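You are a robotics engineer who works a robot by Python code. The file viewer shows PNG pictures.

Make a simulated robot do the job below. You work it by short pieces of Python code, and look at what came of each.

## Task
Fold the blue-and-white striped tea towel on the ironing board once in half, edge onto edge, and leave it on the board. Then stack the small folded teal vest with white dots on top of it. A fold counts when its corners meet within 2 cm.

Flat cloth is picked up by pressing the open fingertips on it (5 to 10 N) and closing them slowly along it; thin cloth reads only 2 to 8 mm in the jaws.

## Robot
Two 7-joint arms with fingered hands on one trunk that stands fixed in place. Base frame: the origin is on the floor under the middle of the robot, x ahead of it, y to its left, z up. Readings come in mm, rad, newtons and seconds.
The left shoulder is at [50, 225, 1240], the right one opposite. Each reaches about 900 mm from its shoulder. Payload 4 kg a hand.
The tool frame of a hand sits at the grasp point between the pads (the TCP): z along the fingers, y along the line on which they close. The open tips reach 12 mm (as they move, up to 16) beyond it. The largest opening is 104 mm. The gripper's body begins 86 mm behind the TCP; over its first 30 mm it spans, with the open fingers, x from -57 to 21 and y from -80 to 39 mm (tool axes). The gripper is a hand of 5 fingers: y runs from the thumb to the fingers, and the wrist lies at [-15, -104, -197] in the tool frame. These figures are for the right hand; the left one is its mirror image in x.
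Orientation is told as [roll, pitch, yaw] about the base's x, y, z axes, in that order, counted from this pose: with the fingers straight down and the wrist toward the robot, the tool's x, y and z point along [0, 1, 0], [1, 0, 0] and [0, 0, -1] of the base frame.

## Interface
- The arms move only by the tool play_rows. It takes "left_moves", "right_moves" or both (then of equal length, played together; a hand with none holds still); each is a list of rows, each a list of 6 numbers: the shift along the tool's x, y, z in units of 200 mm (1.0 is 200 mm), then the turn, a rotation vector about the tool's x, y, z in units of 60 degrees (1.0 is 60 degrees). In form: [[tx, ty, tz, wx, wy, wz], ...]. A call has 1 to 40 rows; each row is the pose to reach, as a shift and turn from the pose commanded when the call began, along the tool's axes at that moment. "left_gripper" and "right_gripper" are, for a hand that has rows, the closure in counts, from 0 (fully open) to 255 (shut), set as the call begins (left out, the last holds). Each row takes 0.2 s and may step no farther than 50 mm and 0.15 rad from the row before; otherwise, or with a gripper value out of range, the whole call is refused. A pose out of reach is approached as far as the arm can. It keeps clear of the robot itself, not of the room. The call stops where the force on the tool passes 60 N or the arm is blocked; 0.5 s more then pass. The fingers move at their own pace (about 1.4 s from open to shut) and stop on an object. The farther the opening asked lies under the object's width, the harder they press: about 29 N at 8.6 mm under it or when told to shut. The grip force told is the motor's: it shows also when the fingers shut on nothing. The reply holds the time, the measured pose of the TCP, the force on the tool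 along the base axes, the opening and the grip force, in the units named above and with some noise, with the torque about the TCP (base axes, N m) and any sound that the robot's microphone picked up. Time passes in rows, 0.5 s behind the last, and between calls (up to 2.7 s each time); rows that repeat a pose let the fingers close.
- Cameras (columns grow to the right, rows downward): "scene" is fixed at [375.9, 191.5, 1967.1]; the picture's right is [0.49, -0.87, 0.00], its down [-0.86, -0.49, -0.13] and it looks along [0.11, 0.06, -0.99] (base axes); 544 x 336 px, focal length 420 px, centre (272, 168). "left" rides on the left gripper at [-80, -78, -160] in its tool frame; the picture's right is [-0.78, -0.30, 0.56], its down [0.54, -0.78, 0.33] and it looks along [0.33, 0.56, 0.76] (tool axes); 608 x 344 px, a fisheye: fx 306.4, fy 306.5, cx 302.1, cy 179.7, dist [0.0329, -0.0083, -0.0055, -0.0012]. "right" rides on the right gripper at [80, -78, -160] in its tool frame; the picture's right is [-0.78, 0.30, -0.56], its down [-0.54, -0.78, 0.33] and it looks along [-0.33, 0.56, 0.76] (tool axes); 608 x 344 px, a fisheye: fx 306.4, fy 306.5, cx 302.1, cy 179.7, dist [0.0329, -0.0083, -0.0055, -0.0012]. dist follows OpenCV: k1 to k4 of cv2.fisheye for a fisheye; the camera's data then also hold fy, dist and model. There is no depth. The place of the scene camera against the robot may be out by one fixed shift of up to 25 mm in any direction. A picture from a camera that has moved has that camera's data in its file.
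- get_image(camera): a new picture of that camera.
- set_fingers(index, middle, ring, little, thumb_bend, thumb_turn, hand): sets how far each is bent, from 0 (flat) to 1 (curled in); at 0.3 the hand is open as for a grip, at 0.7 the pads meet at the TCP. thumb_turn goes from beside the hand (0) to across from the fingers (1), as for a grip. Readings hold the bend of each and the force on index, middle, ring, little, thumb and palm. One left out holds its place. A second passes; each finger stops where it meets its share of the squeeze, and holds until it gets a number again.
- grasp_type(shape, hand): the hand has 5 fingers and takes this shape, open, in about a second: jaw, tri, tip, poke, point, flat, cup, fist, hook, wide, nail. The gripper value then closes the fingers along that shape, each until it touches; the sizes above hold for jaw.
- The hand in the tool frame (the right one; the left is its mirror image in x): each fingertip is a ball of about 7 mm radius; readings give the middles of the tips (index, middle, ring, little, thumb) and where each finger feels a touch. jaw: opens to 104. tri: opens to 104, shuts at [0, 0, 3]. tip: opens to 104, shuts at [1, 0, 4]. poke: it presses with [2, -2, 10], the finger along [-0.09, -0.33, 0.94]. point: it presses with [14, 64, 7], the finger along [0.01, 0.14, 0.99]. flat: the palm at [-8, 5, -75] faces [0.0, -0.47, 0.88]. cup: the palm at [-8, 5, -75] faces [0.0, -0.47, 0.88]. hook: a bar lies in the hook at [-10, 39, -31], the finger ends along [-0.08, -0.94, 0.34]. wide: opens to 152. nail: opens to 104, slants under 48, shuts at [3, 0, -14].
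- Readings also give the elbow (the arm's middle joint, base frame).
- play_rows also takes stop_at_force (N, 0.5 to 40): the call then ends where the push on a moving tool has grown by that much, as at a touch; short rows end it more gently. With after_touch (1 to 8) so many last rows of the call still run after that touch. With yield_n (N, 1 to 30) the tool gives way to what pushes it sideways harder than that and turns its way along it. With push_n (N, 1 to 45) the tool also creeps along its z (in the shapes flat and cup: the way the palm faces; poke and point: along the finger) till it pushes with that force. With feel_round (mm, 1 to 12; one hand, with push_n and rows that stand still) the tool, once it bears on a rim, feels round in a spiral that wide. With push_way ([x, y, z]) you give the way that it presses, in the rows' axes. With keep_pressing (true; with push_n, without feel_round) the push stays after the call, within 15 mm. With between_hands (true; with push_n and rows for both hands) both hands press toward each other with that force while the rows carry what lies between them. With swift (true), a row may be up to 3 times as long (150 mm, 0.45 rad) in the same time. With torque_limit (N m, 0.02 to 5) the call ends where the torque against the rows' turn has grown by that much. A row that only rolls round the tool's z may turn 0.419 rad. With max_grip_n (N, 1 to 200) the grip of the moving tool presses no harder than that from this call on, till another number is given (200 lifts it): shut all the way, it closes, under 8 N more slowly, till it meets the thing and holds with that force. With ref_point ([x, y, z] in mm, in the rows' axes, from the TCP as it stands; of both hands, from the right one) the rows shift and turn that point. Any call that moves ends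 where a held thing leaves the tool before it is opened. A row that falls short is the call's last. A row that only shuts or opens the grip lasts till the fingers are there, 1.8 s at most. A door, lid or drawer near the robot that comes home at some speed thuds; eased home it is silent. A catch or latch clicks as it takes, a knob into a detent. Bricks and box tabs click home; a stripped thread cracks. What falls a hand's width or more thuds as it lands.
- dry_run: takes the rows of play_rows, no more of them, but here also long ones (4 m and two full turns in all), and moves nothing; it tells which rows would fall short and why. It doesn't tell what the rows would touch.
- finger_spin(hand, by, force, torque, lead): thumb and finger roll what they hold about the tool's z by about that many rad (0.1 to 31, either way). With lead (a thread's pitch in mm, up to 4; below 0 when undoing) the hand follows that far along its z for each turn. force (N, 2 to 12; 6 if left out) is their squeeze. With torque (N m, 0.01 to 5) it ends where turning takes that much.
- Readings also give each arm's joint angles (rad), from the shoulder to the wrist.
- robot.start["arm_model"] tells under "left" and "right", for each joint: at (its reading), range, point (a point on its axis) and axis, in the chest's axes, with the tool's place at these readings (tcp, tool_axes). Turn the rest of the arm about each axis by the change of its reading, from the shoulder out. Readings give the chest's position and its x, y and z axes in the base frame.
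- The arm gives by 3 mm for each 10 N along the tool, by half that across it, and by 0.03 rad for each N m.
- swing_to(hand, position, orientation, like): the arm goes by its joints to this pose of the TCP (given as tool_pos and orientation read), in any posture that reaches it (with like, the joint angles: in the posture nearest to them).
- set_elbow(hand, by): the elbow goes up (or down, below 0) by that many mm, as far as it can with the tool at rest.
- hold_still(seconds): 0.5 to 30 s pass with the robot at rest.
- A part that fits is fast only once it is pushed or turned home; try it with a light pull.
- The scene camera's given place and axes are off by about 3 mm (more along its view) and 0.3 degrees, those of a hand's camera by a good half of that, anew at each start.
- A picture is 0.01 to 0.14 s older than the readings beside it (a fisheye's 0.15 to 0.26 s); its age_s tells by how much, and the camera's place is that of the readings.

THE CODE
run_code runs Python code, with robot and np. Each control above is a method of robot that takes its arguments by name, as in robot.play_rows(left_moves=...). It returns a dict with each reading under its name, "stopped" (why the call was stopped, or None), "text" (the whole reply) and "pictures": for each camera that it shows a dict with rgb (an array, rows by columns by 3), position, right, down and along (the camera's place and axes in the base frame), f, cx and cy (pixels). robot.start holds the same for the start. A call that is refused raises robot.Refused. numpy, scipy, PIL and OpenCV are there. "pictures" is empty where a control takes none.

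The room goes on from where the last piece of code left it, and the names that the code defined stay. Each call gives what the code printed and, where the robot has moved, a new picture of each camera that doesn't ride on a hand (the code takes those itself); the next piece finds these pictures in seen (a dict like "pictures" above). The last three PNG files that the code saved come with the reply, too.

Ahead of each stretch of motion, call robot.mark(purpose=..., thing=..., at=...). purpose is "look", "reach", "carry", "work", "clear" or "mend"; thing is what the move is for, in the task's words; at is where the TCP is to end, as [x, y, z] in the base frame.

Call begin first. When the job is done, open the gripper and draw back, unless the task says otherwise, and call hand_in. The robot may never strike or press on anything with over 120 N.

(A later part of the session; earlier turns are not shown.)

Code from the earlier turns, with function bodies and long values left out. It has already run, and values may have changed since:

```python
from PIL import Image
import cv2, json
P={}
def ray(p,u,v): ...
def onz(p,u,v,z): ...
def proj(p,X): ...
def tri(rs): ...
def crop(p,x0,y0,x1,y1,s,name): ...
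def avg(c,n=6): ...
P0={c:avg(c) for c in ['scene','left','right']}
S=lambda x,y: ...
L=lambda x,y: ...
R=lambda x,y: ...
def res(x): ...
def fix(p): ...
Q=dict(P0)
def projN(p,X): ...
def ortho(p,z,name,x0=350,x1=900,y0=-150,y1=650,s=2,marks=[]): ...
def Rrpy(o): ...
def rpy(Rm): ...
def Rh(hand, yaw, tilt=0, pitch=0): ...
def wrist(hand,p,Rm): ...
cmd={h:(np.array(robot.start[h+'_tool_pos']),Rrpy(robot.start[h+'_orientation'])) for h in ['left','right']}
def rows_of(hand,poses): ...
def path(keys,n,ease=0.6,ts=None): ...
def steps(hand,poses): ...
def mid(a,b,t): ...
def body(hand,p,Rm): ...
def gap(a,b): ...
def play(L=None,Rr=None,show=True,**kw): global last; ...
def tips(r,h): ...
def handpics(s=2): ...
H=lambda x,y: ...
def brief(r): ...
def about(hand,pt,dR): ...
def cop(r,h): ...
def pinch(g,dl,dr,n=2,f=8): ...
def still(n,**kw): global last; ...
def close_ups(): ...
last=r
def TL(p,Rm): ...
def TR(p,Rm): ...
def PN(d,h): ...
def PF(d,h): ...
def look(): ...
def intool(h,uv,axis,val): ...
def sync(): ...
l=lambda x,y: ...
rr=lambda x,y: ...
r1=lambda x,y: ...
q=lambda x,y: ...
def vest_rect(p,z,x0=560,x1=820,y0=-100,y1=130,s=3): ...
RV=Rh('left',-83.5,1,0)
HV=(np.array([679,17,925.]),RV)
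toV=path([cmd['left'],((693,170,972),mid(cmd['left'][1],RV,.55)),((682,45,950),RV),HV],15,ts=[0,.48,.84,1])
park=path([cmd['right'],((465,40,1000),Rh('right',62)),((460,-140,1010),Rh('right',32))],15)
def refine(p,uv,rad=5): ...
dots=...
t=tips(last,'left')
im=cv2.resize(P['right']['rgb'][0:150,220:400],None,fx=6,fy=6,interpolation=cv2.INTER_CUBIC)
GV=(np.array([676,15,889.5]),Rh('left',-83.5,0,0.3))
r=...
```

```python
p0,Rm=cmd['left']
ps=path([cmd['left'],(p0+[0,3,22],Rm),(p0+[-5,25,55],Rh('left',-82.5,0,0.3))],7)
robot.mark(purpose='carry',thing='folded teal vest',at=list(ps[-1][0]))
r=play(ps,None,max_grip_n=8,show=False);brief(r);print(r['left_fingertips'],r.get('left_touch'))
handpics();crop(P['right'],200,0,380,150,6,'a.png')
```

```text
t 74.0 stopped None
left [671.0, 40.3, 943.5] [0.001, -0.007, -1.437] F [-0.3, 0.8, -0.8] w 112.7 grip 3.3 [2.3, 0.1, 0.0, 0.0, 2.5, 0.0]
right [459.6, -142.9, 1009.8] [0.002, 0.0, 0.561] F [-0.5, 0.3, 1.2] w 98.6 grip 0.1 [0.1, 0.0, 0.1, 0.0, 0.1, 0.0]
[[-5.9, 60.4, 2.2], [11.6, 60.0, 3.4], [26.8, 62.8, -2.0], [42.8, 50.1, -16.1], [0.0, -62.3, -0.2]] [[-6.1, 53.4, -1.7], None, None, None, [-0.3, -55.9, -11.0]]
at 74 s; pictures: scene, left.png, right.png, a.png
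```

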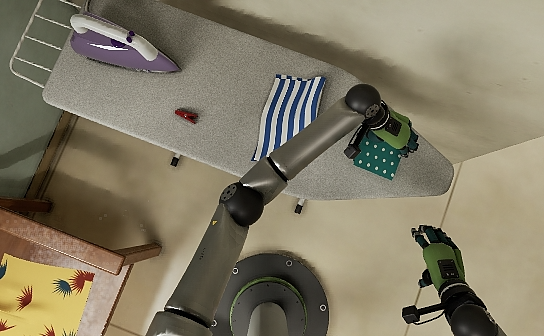

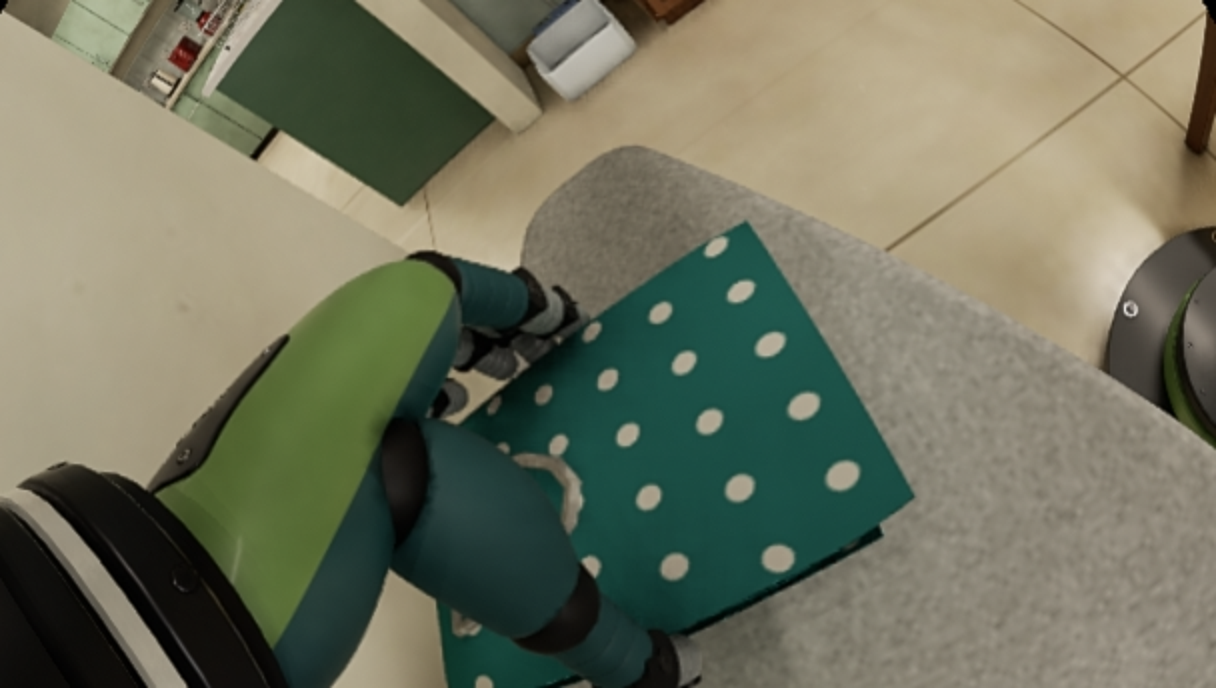

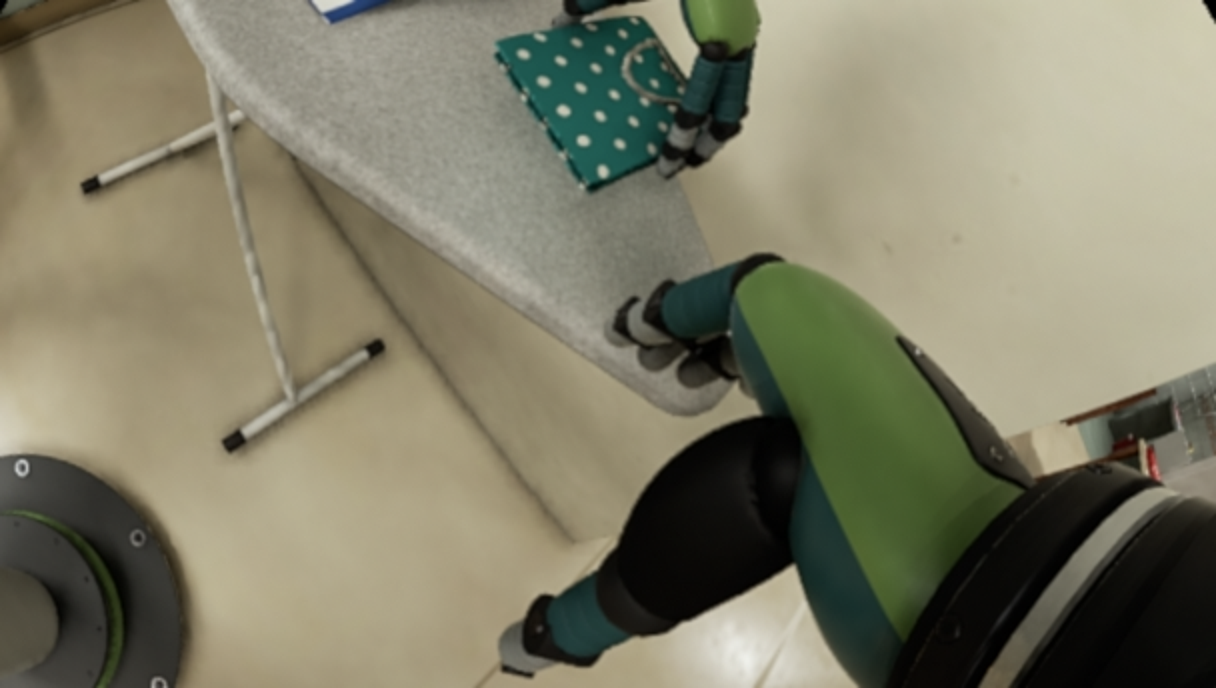

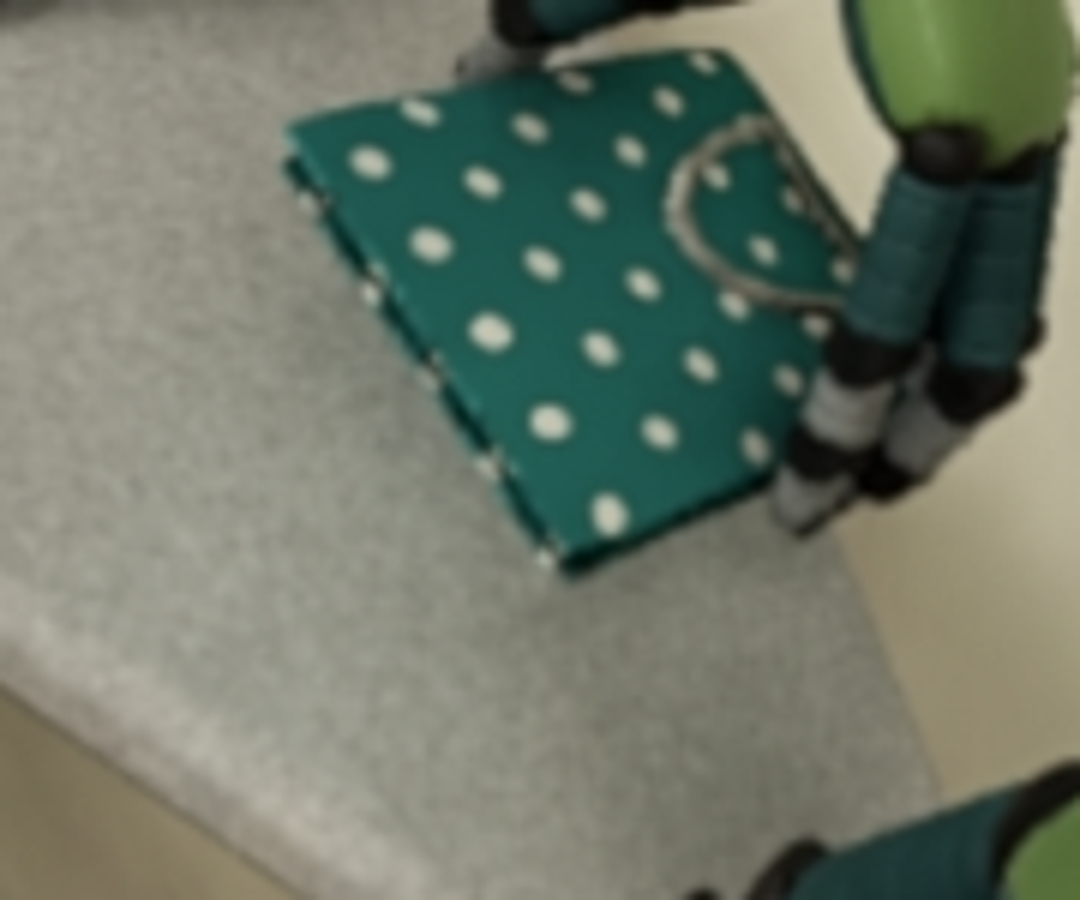

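```python
for z in (-12,-8):
    print([intool('left',H(*uv),2,z)[0] for uv in [(746,222),(913,495)]])
PV=(np.array([628,281,938.]),Rh('left',-74,0,0.3))
ps=path([cmd['left'],((650,160,962),mid(cmd['left'][1],PV[1],.5)),((631,268,952),PV[1]),PV],14,ts=[0,.45,.88,1]);print(steps('left',ps))
robot.mark(purpose='carry',thing='folded teal vest',at=[628,281,897])
r=play(ps,None,show=False);brief(r);print(r['left_fingertips'],r.get('left_touch'))
handpics();P['scene']=fix(avg('scene',4));ortho(P['scene'],900,'a.png',x0=420,x1=850,y0=100,y1=460,s=3)
```

```text
[array([-77.9,  44.4, -12. ]), array([-78. , -50.7, -12. ])]
[array([-77.8,  47.7,  -8. ]), array([-77.9, -49.9,  -8. ])]
(np.float64(27.5), 0.016)
t 77.1 stopped stopped in row 14 (left hand): the held thing left the tool; the commanded pose is now the measured one
left [629.1, 271.5, 951.4] [0.001, -0.003, -1.292] F [-0.5, -0.3, 0.9] w 110.4 grip 0.1 [0.0, 0.0, 0.0, 0.0, 0.0, 0.1]
right [459.5, -142.6, 1009.8] [0.002, 0.0, 0.561] F [-0.1, 0.5, -0.6] w 98.6 grip 0.0 [0.1, 0.0, 0.1, 0.0, 0.0, 0.0]
  > stopped in row 14 (left hand): the held thing left the tool; the commanded pose is now the measured one
[[-4.4, 59.1, 1.9], [10.7, 64.6, 2.3], [27.3, 63.4, -2.1], [42.3, 58.6, -19.8], [0.2, -63.1, -0.9]] None
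at 77 s; pictures: scene, left.png, right.png, a.png
```

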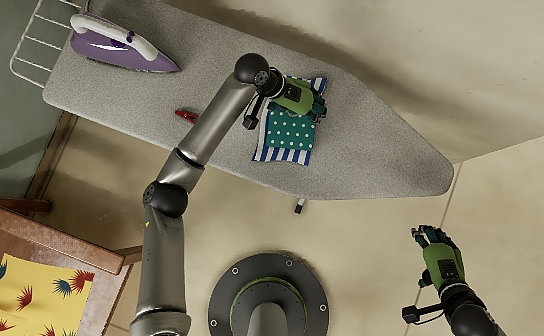

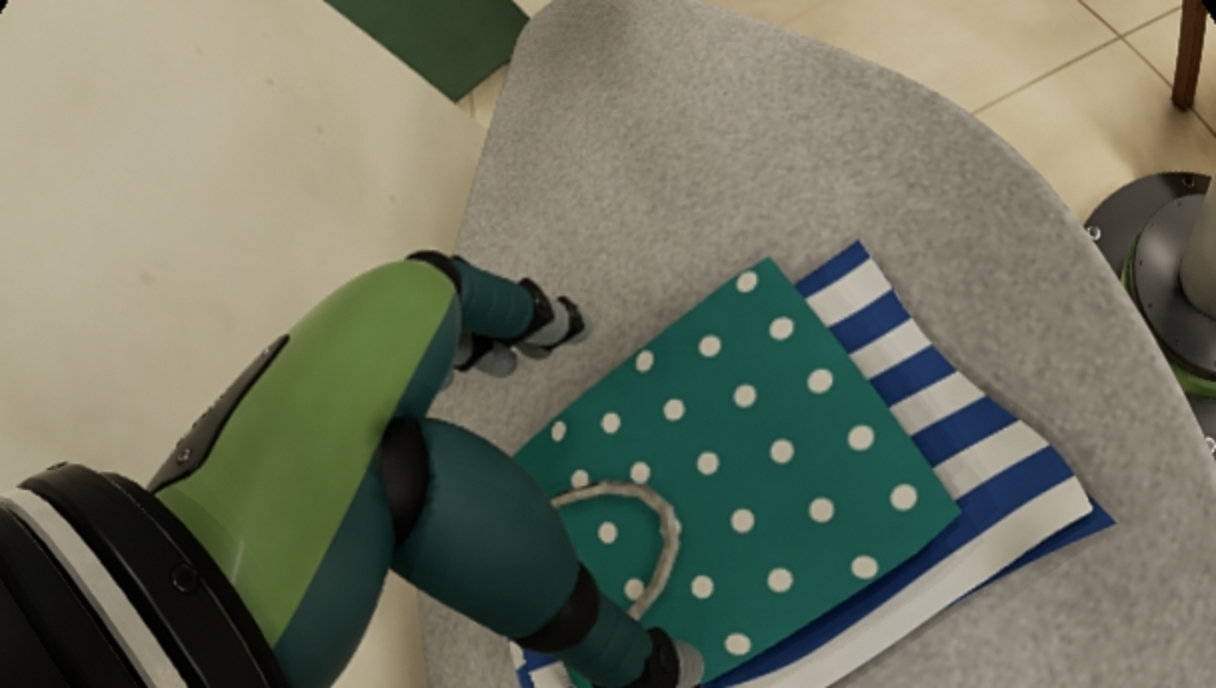

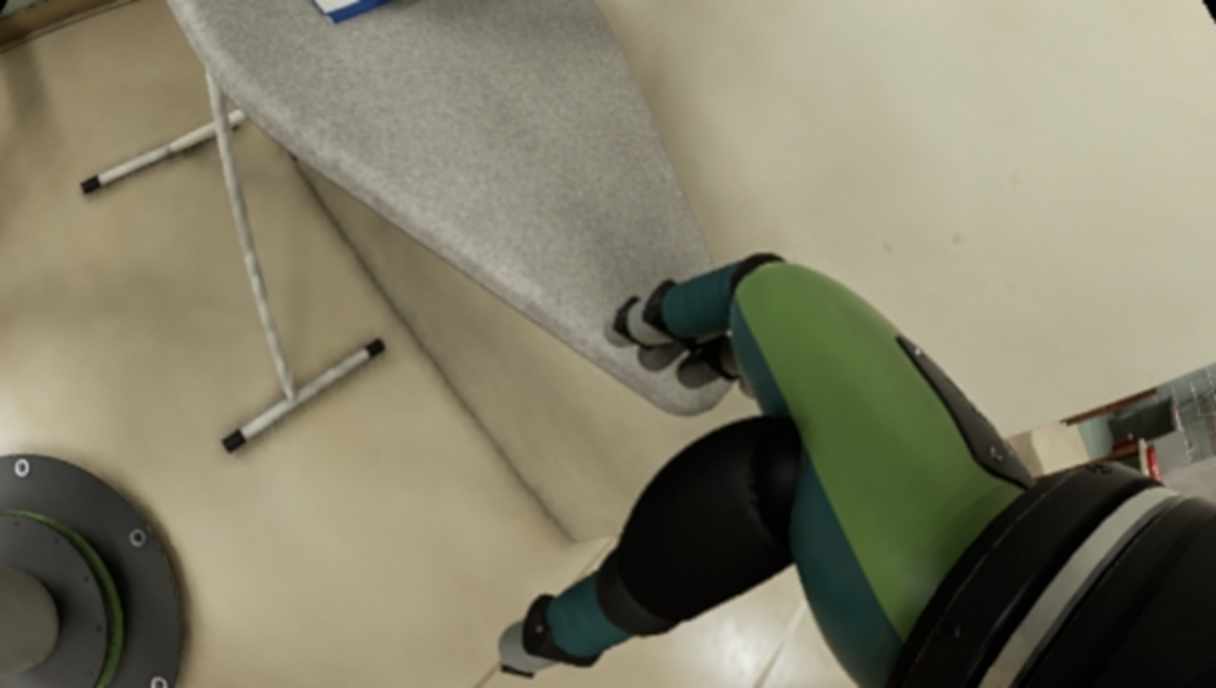

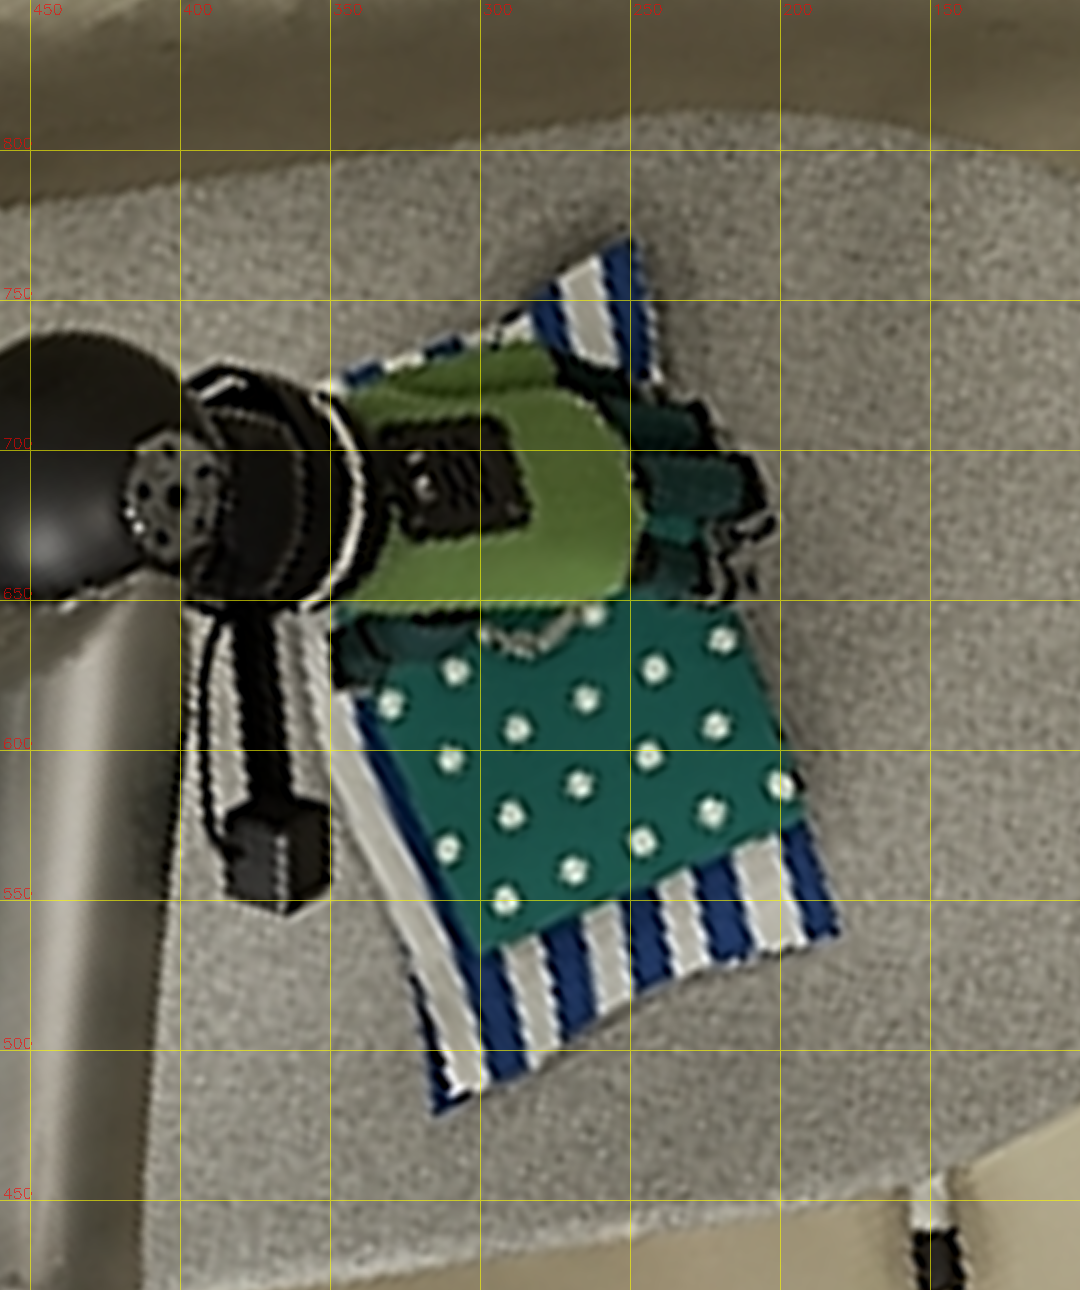

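```python
P['left']=avg('left',6);P['scene']=fix(avg('scene',6))
pairs=[((550,292),(903,497)),((588,199),(746,282)),((637,219),(644,360)),((615,330),(737,644)),((589,267),(781,451)),((567,311),(864,567)),((627,242),(674,409))]
D3=[]
for w,ul in pairs:
    ul=refine(P['left'],H(*ul),7);us=refine(P['scene'],proj(P['scene'],[*w,900]),2)
    X,e=tri([ray(P['left'],*ul),ray(P['scene'],*us)]);print(X.round(1),e);D3.append(X)
D3=np.array(D3);co=np.linalg.lstsq(np.c_[D3[:,:2]-[630,275],np.ones(len(D3))],D3[:,2],rcond=None)[0];print(co)
print('near corners top/bottom',onz(P['left'],*H(1092,513),885),onz(P['left'],*H(1116,523),881.5))
crop(P['left'],380,110,590,344,5,'a.png')
print([l for l in last['text'].split('\n') if 'sound' in l or 'heard' in l])
```

```text
[549.3 290.3 908. ] [0.9, 0.9]
[585.5 199.3 916.1] [0.8, 0.8]
[632.1 218.7 918.2] [0.2, 0.2]
[612.4 327.9 909.8] [0.7, 0.7]
[586.2 265.7 912.2] [0.4, 0.4]
[565.5 309.3 911.1] [0.6, 0.6]
[623.2 240.9 915.7] [0.2, 0.2]
[ 5.42681808e-02 -5.53893340e-02  9.14446814e+02]
near corners top/bottom [489.04330896 309.36070172 885.        ] [480.74581076 314.95439136 881.5       ]
[]
at 77 s; pictures: a.png
```

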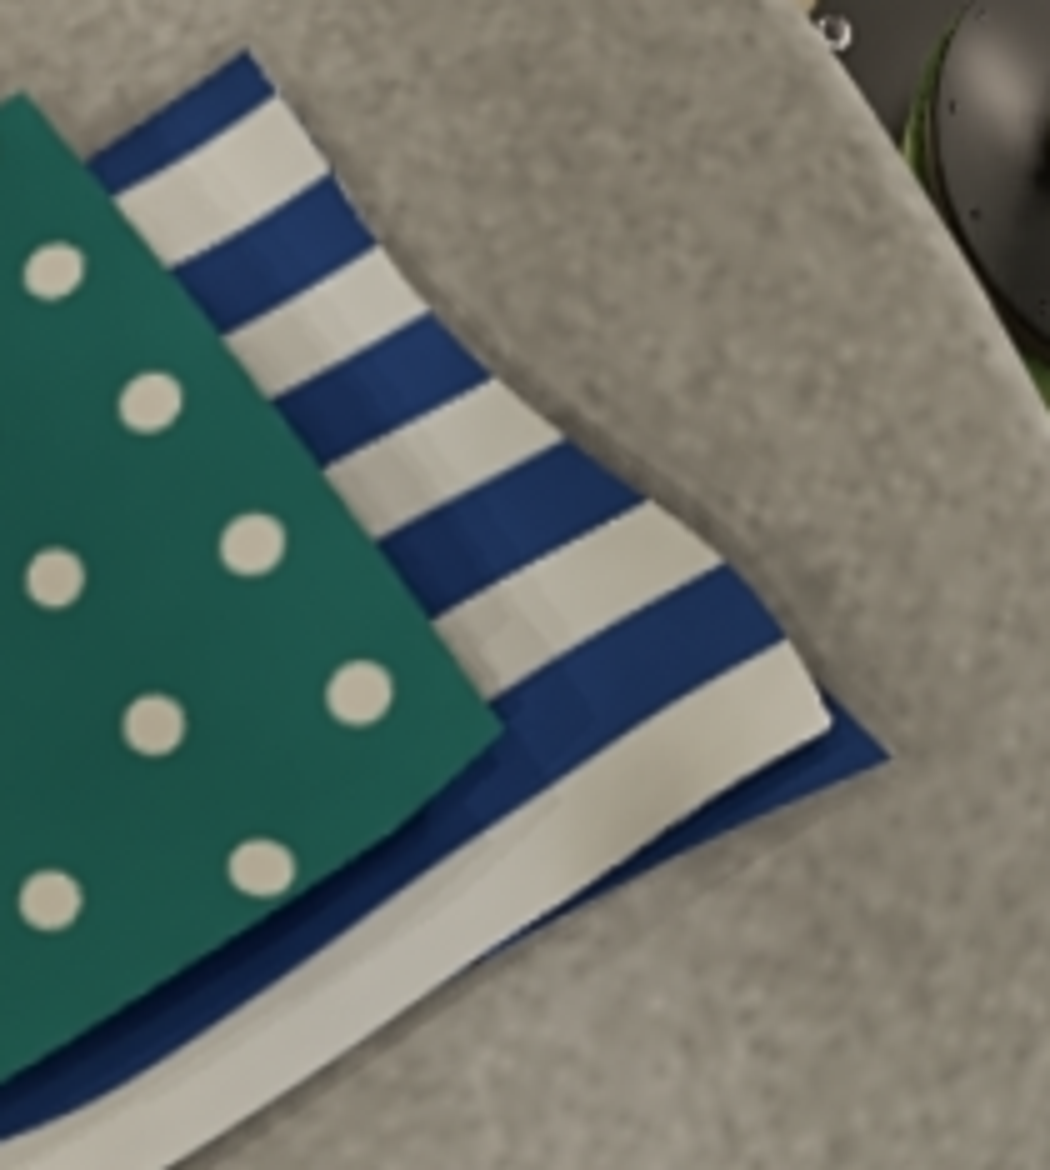

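```python
sync()
p0,Rm=cmd['left'];RE=Rh('left',-25,0,0)
ps=path([cmd['left'],((612,310,995),mid(Rm,RE,.25)),((525,445,1035),RE)],12,ts=[0,.36,1]);print(steps('left',ps))
robot.mark(purpose='clear',thing='folded teal vest (hands clear of the stack)',at=list(ps[-1][0]))
r=play(ps,None,left_gripper=0,show=False);brief(r)
P['left']=avg('left',6);P['scene']=fix(avg('scene',6))
Image.fromarray(P['left']['rgb']).resize((1216,688),Image.BICUBIC).save('a.png')
ortho(P['scene'],884,'b.png',x0=420,x1=850,y0=100,y1=460,s=3)
ortho(P['left'],883,'c.png',x0=450,x1=800,y0=160,y1=420,s=3)
```

```text
(np.float64(27.3), 0.108)
t 79.9 stopped None
left [526.3, 444.4, 1035.1] [-0.001, -0.004, -0.433] F [-0.8, -0.5, 0.5] w 151.9 grip 0.1 [0.0, 0.0, 0.0, 0.1, 0.0, 0.0]
right [459.4, -142.9, 1009.8] [0.002, 0.0, 0.561] F [-0.6, -0.1, 0.4] w 98.6 grip 0.0 [0.0, 0.0, 0.0, 0.0, 0.0, 0.0]
at 80 s; pictures: scene, a.png, b.png, c.png
```

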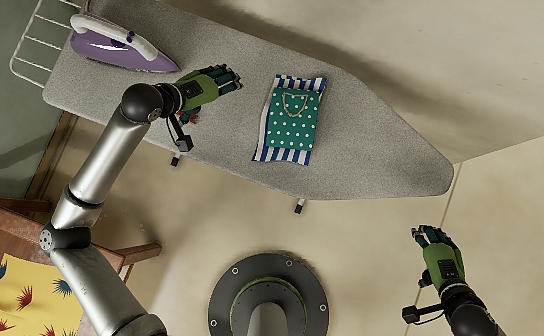

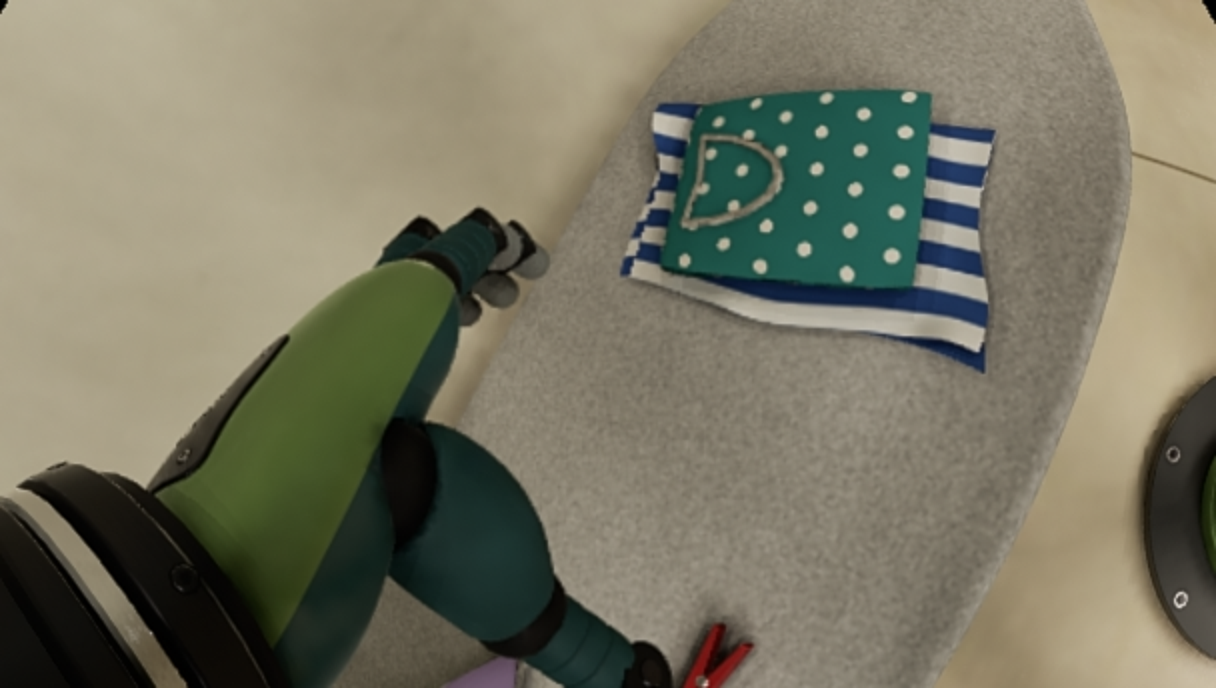

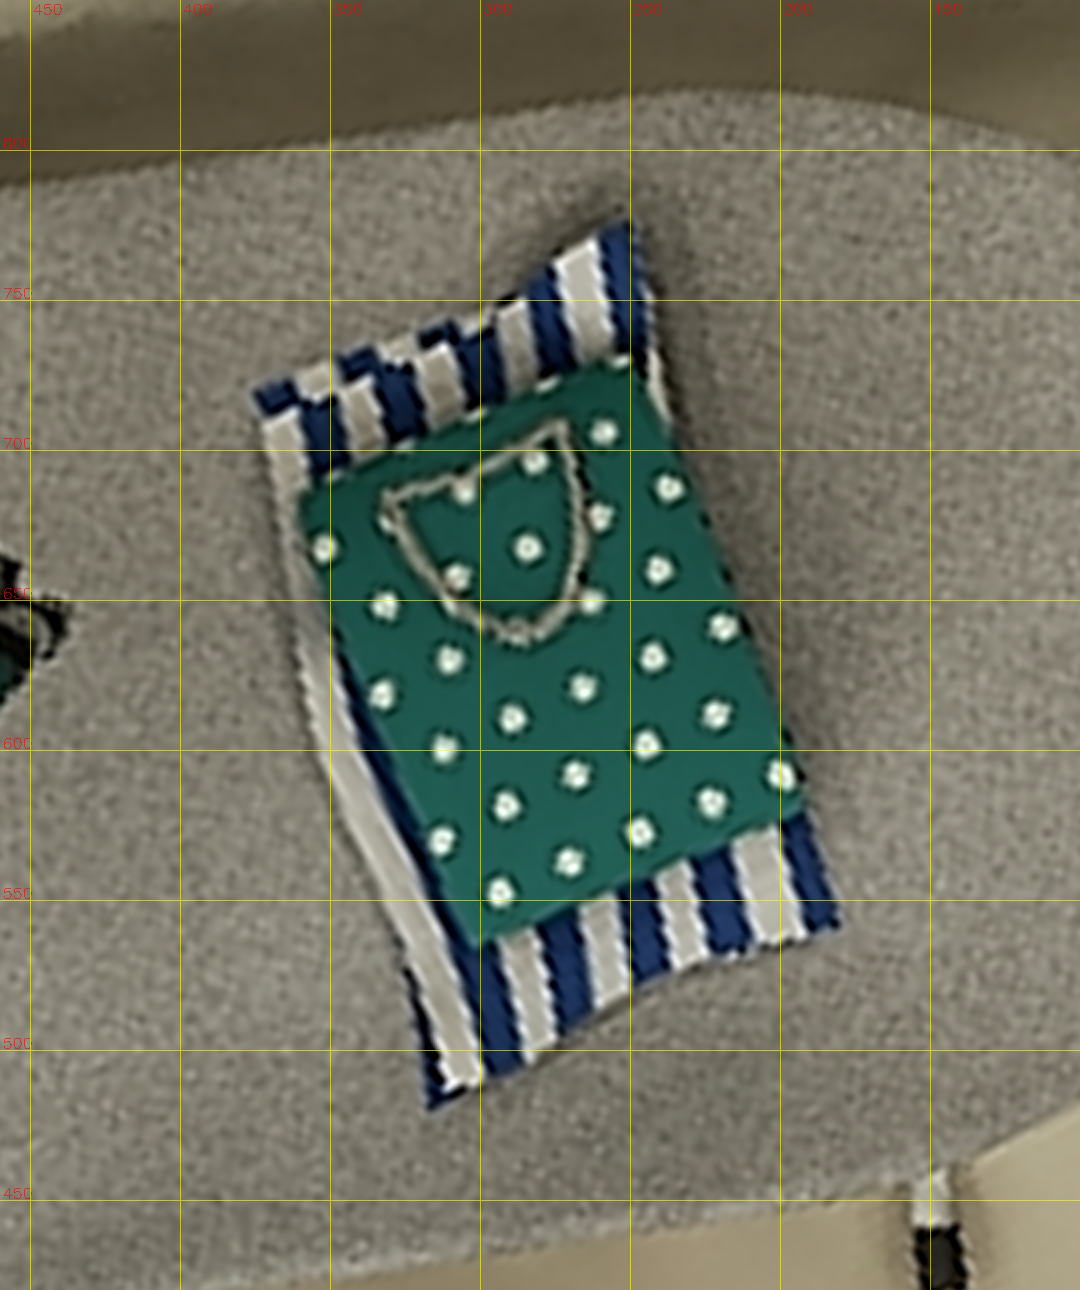

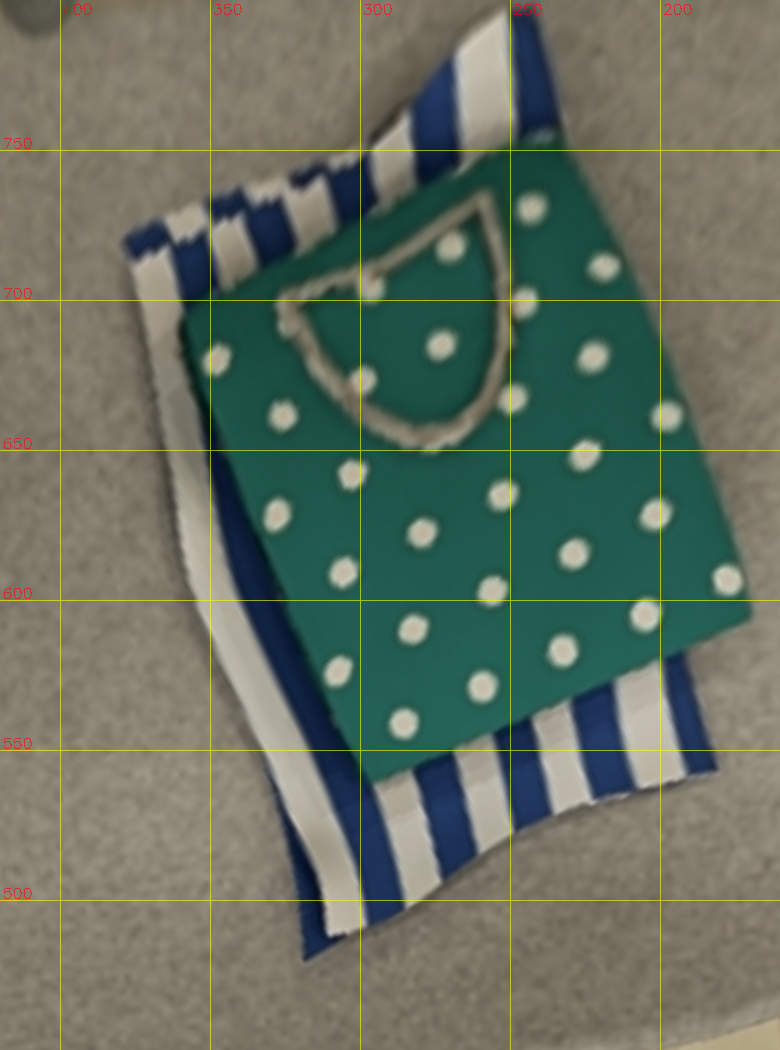

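```python
oc=lambda x,y:np.array([800-y/3,420-x/3,883]); ob=lambda x,y:np.array([850-y/3,460-x/3,884])
def T(a,b): return tri([ray(P['left'],*proj(P['left'],oc(*a))),ray(P['scene'],*proj(P['scene'],ob(*b)))])[0]
nt,nb,ft,fb=T((328,936),(441,1091)),T((303,962),(427,1111)),T((132,264),(260,421)),T((122,239),(250,391))
print(nt.round(),nb.round(),np.linalg.norm(nt-nb).round(1));print(ft.round(),fb.round(),np.linalg.norm(ft-fb).round(1))
print('peg pivot now',onz(P['left'],*H(703,683),888).round(),'at start',onz(Q['left'],*H(711,438),888).round())
a=P0['scene']['rgb'][0:130,40:220];b=P['scene']['rgb'][0:130,40:220]
Image.fromarray(np.hstack([a,b])).resize((1440,520),Image.BICUBIC).save('a.png')
crop(P['left'],300,30,510,200,6,'b.png')
```

```text
[486. 312. 889.] [480. 318. 880.] 12.7
[710. 375. 884.] [721. 378. 882.] 11.2
peg pivot now [498. 531. 888.] at start [498. 531. 888.]
at 80 s; pictures: a.png, b.png
```

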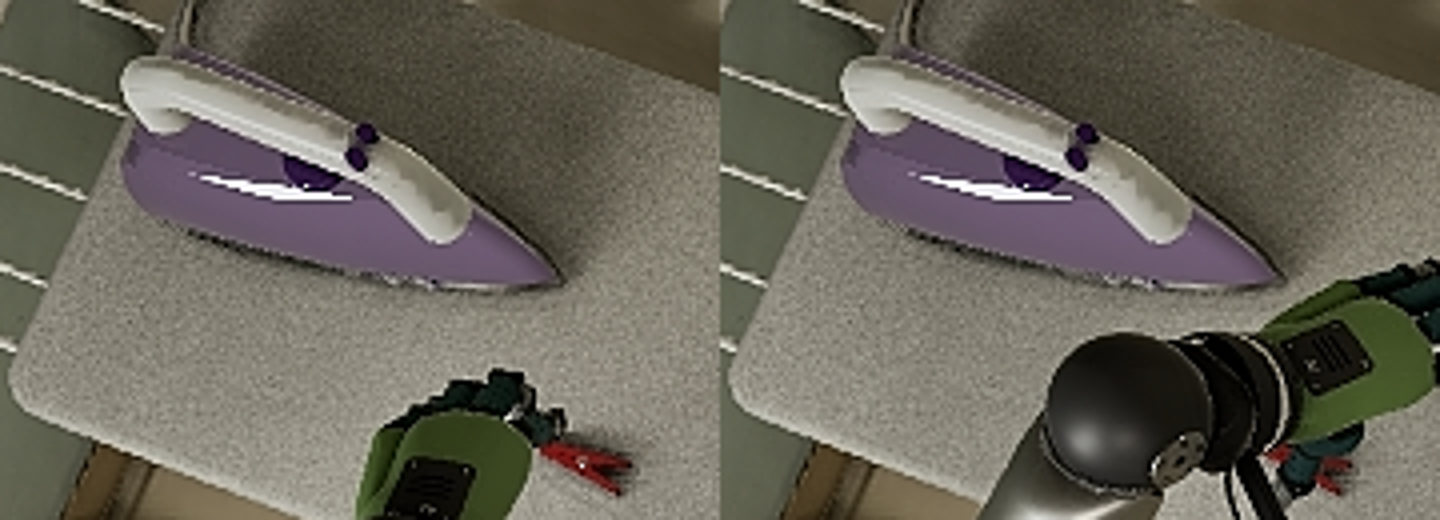

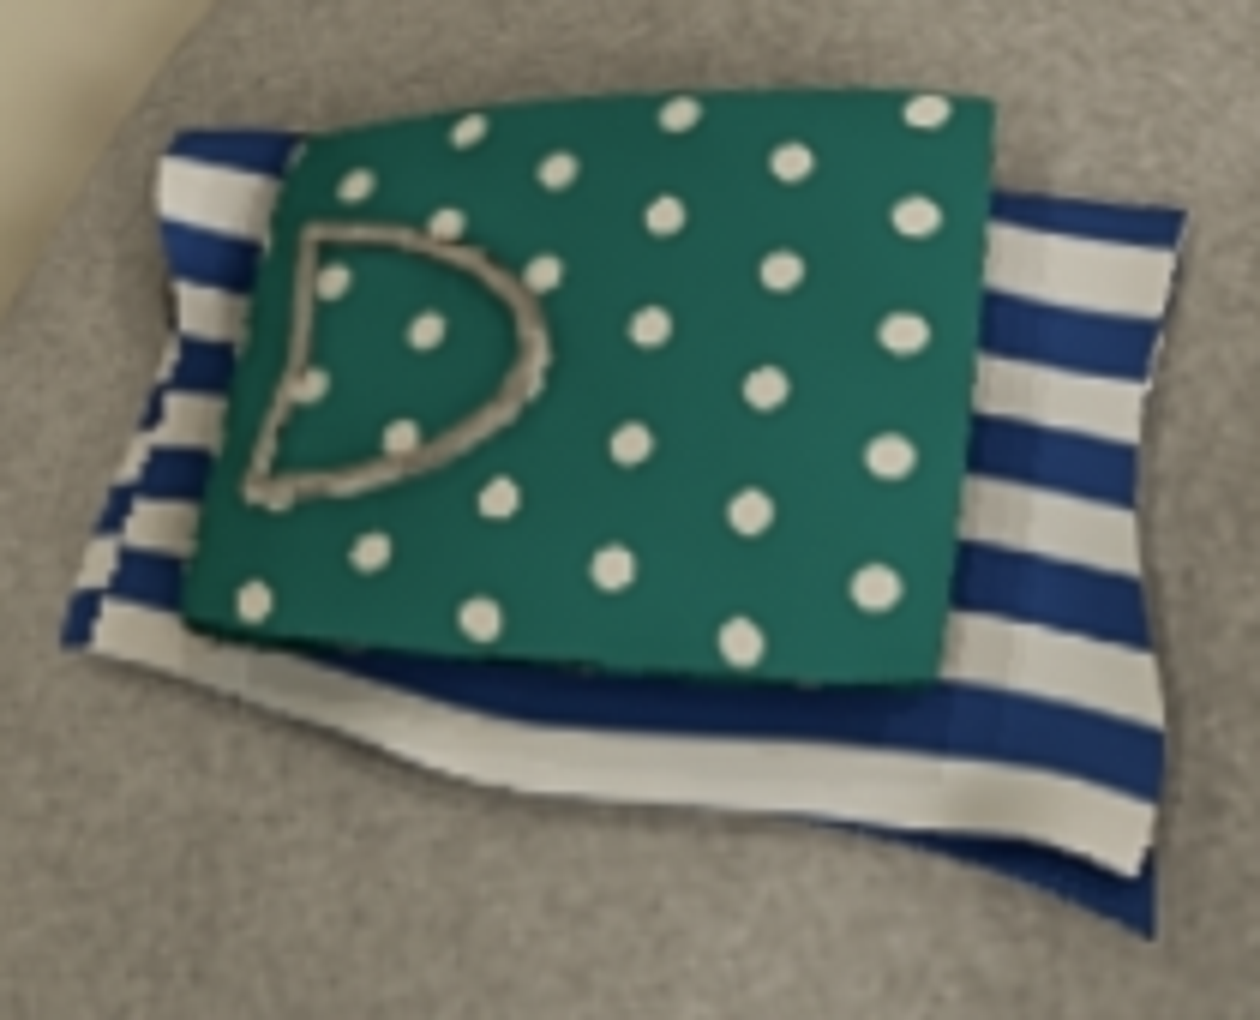

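Request:
hand_in()

```text
Handed in.
```

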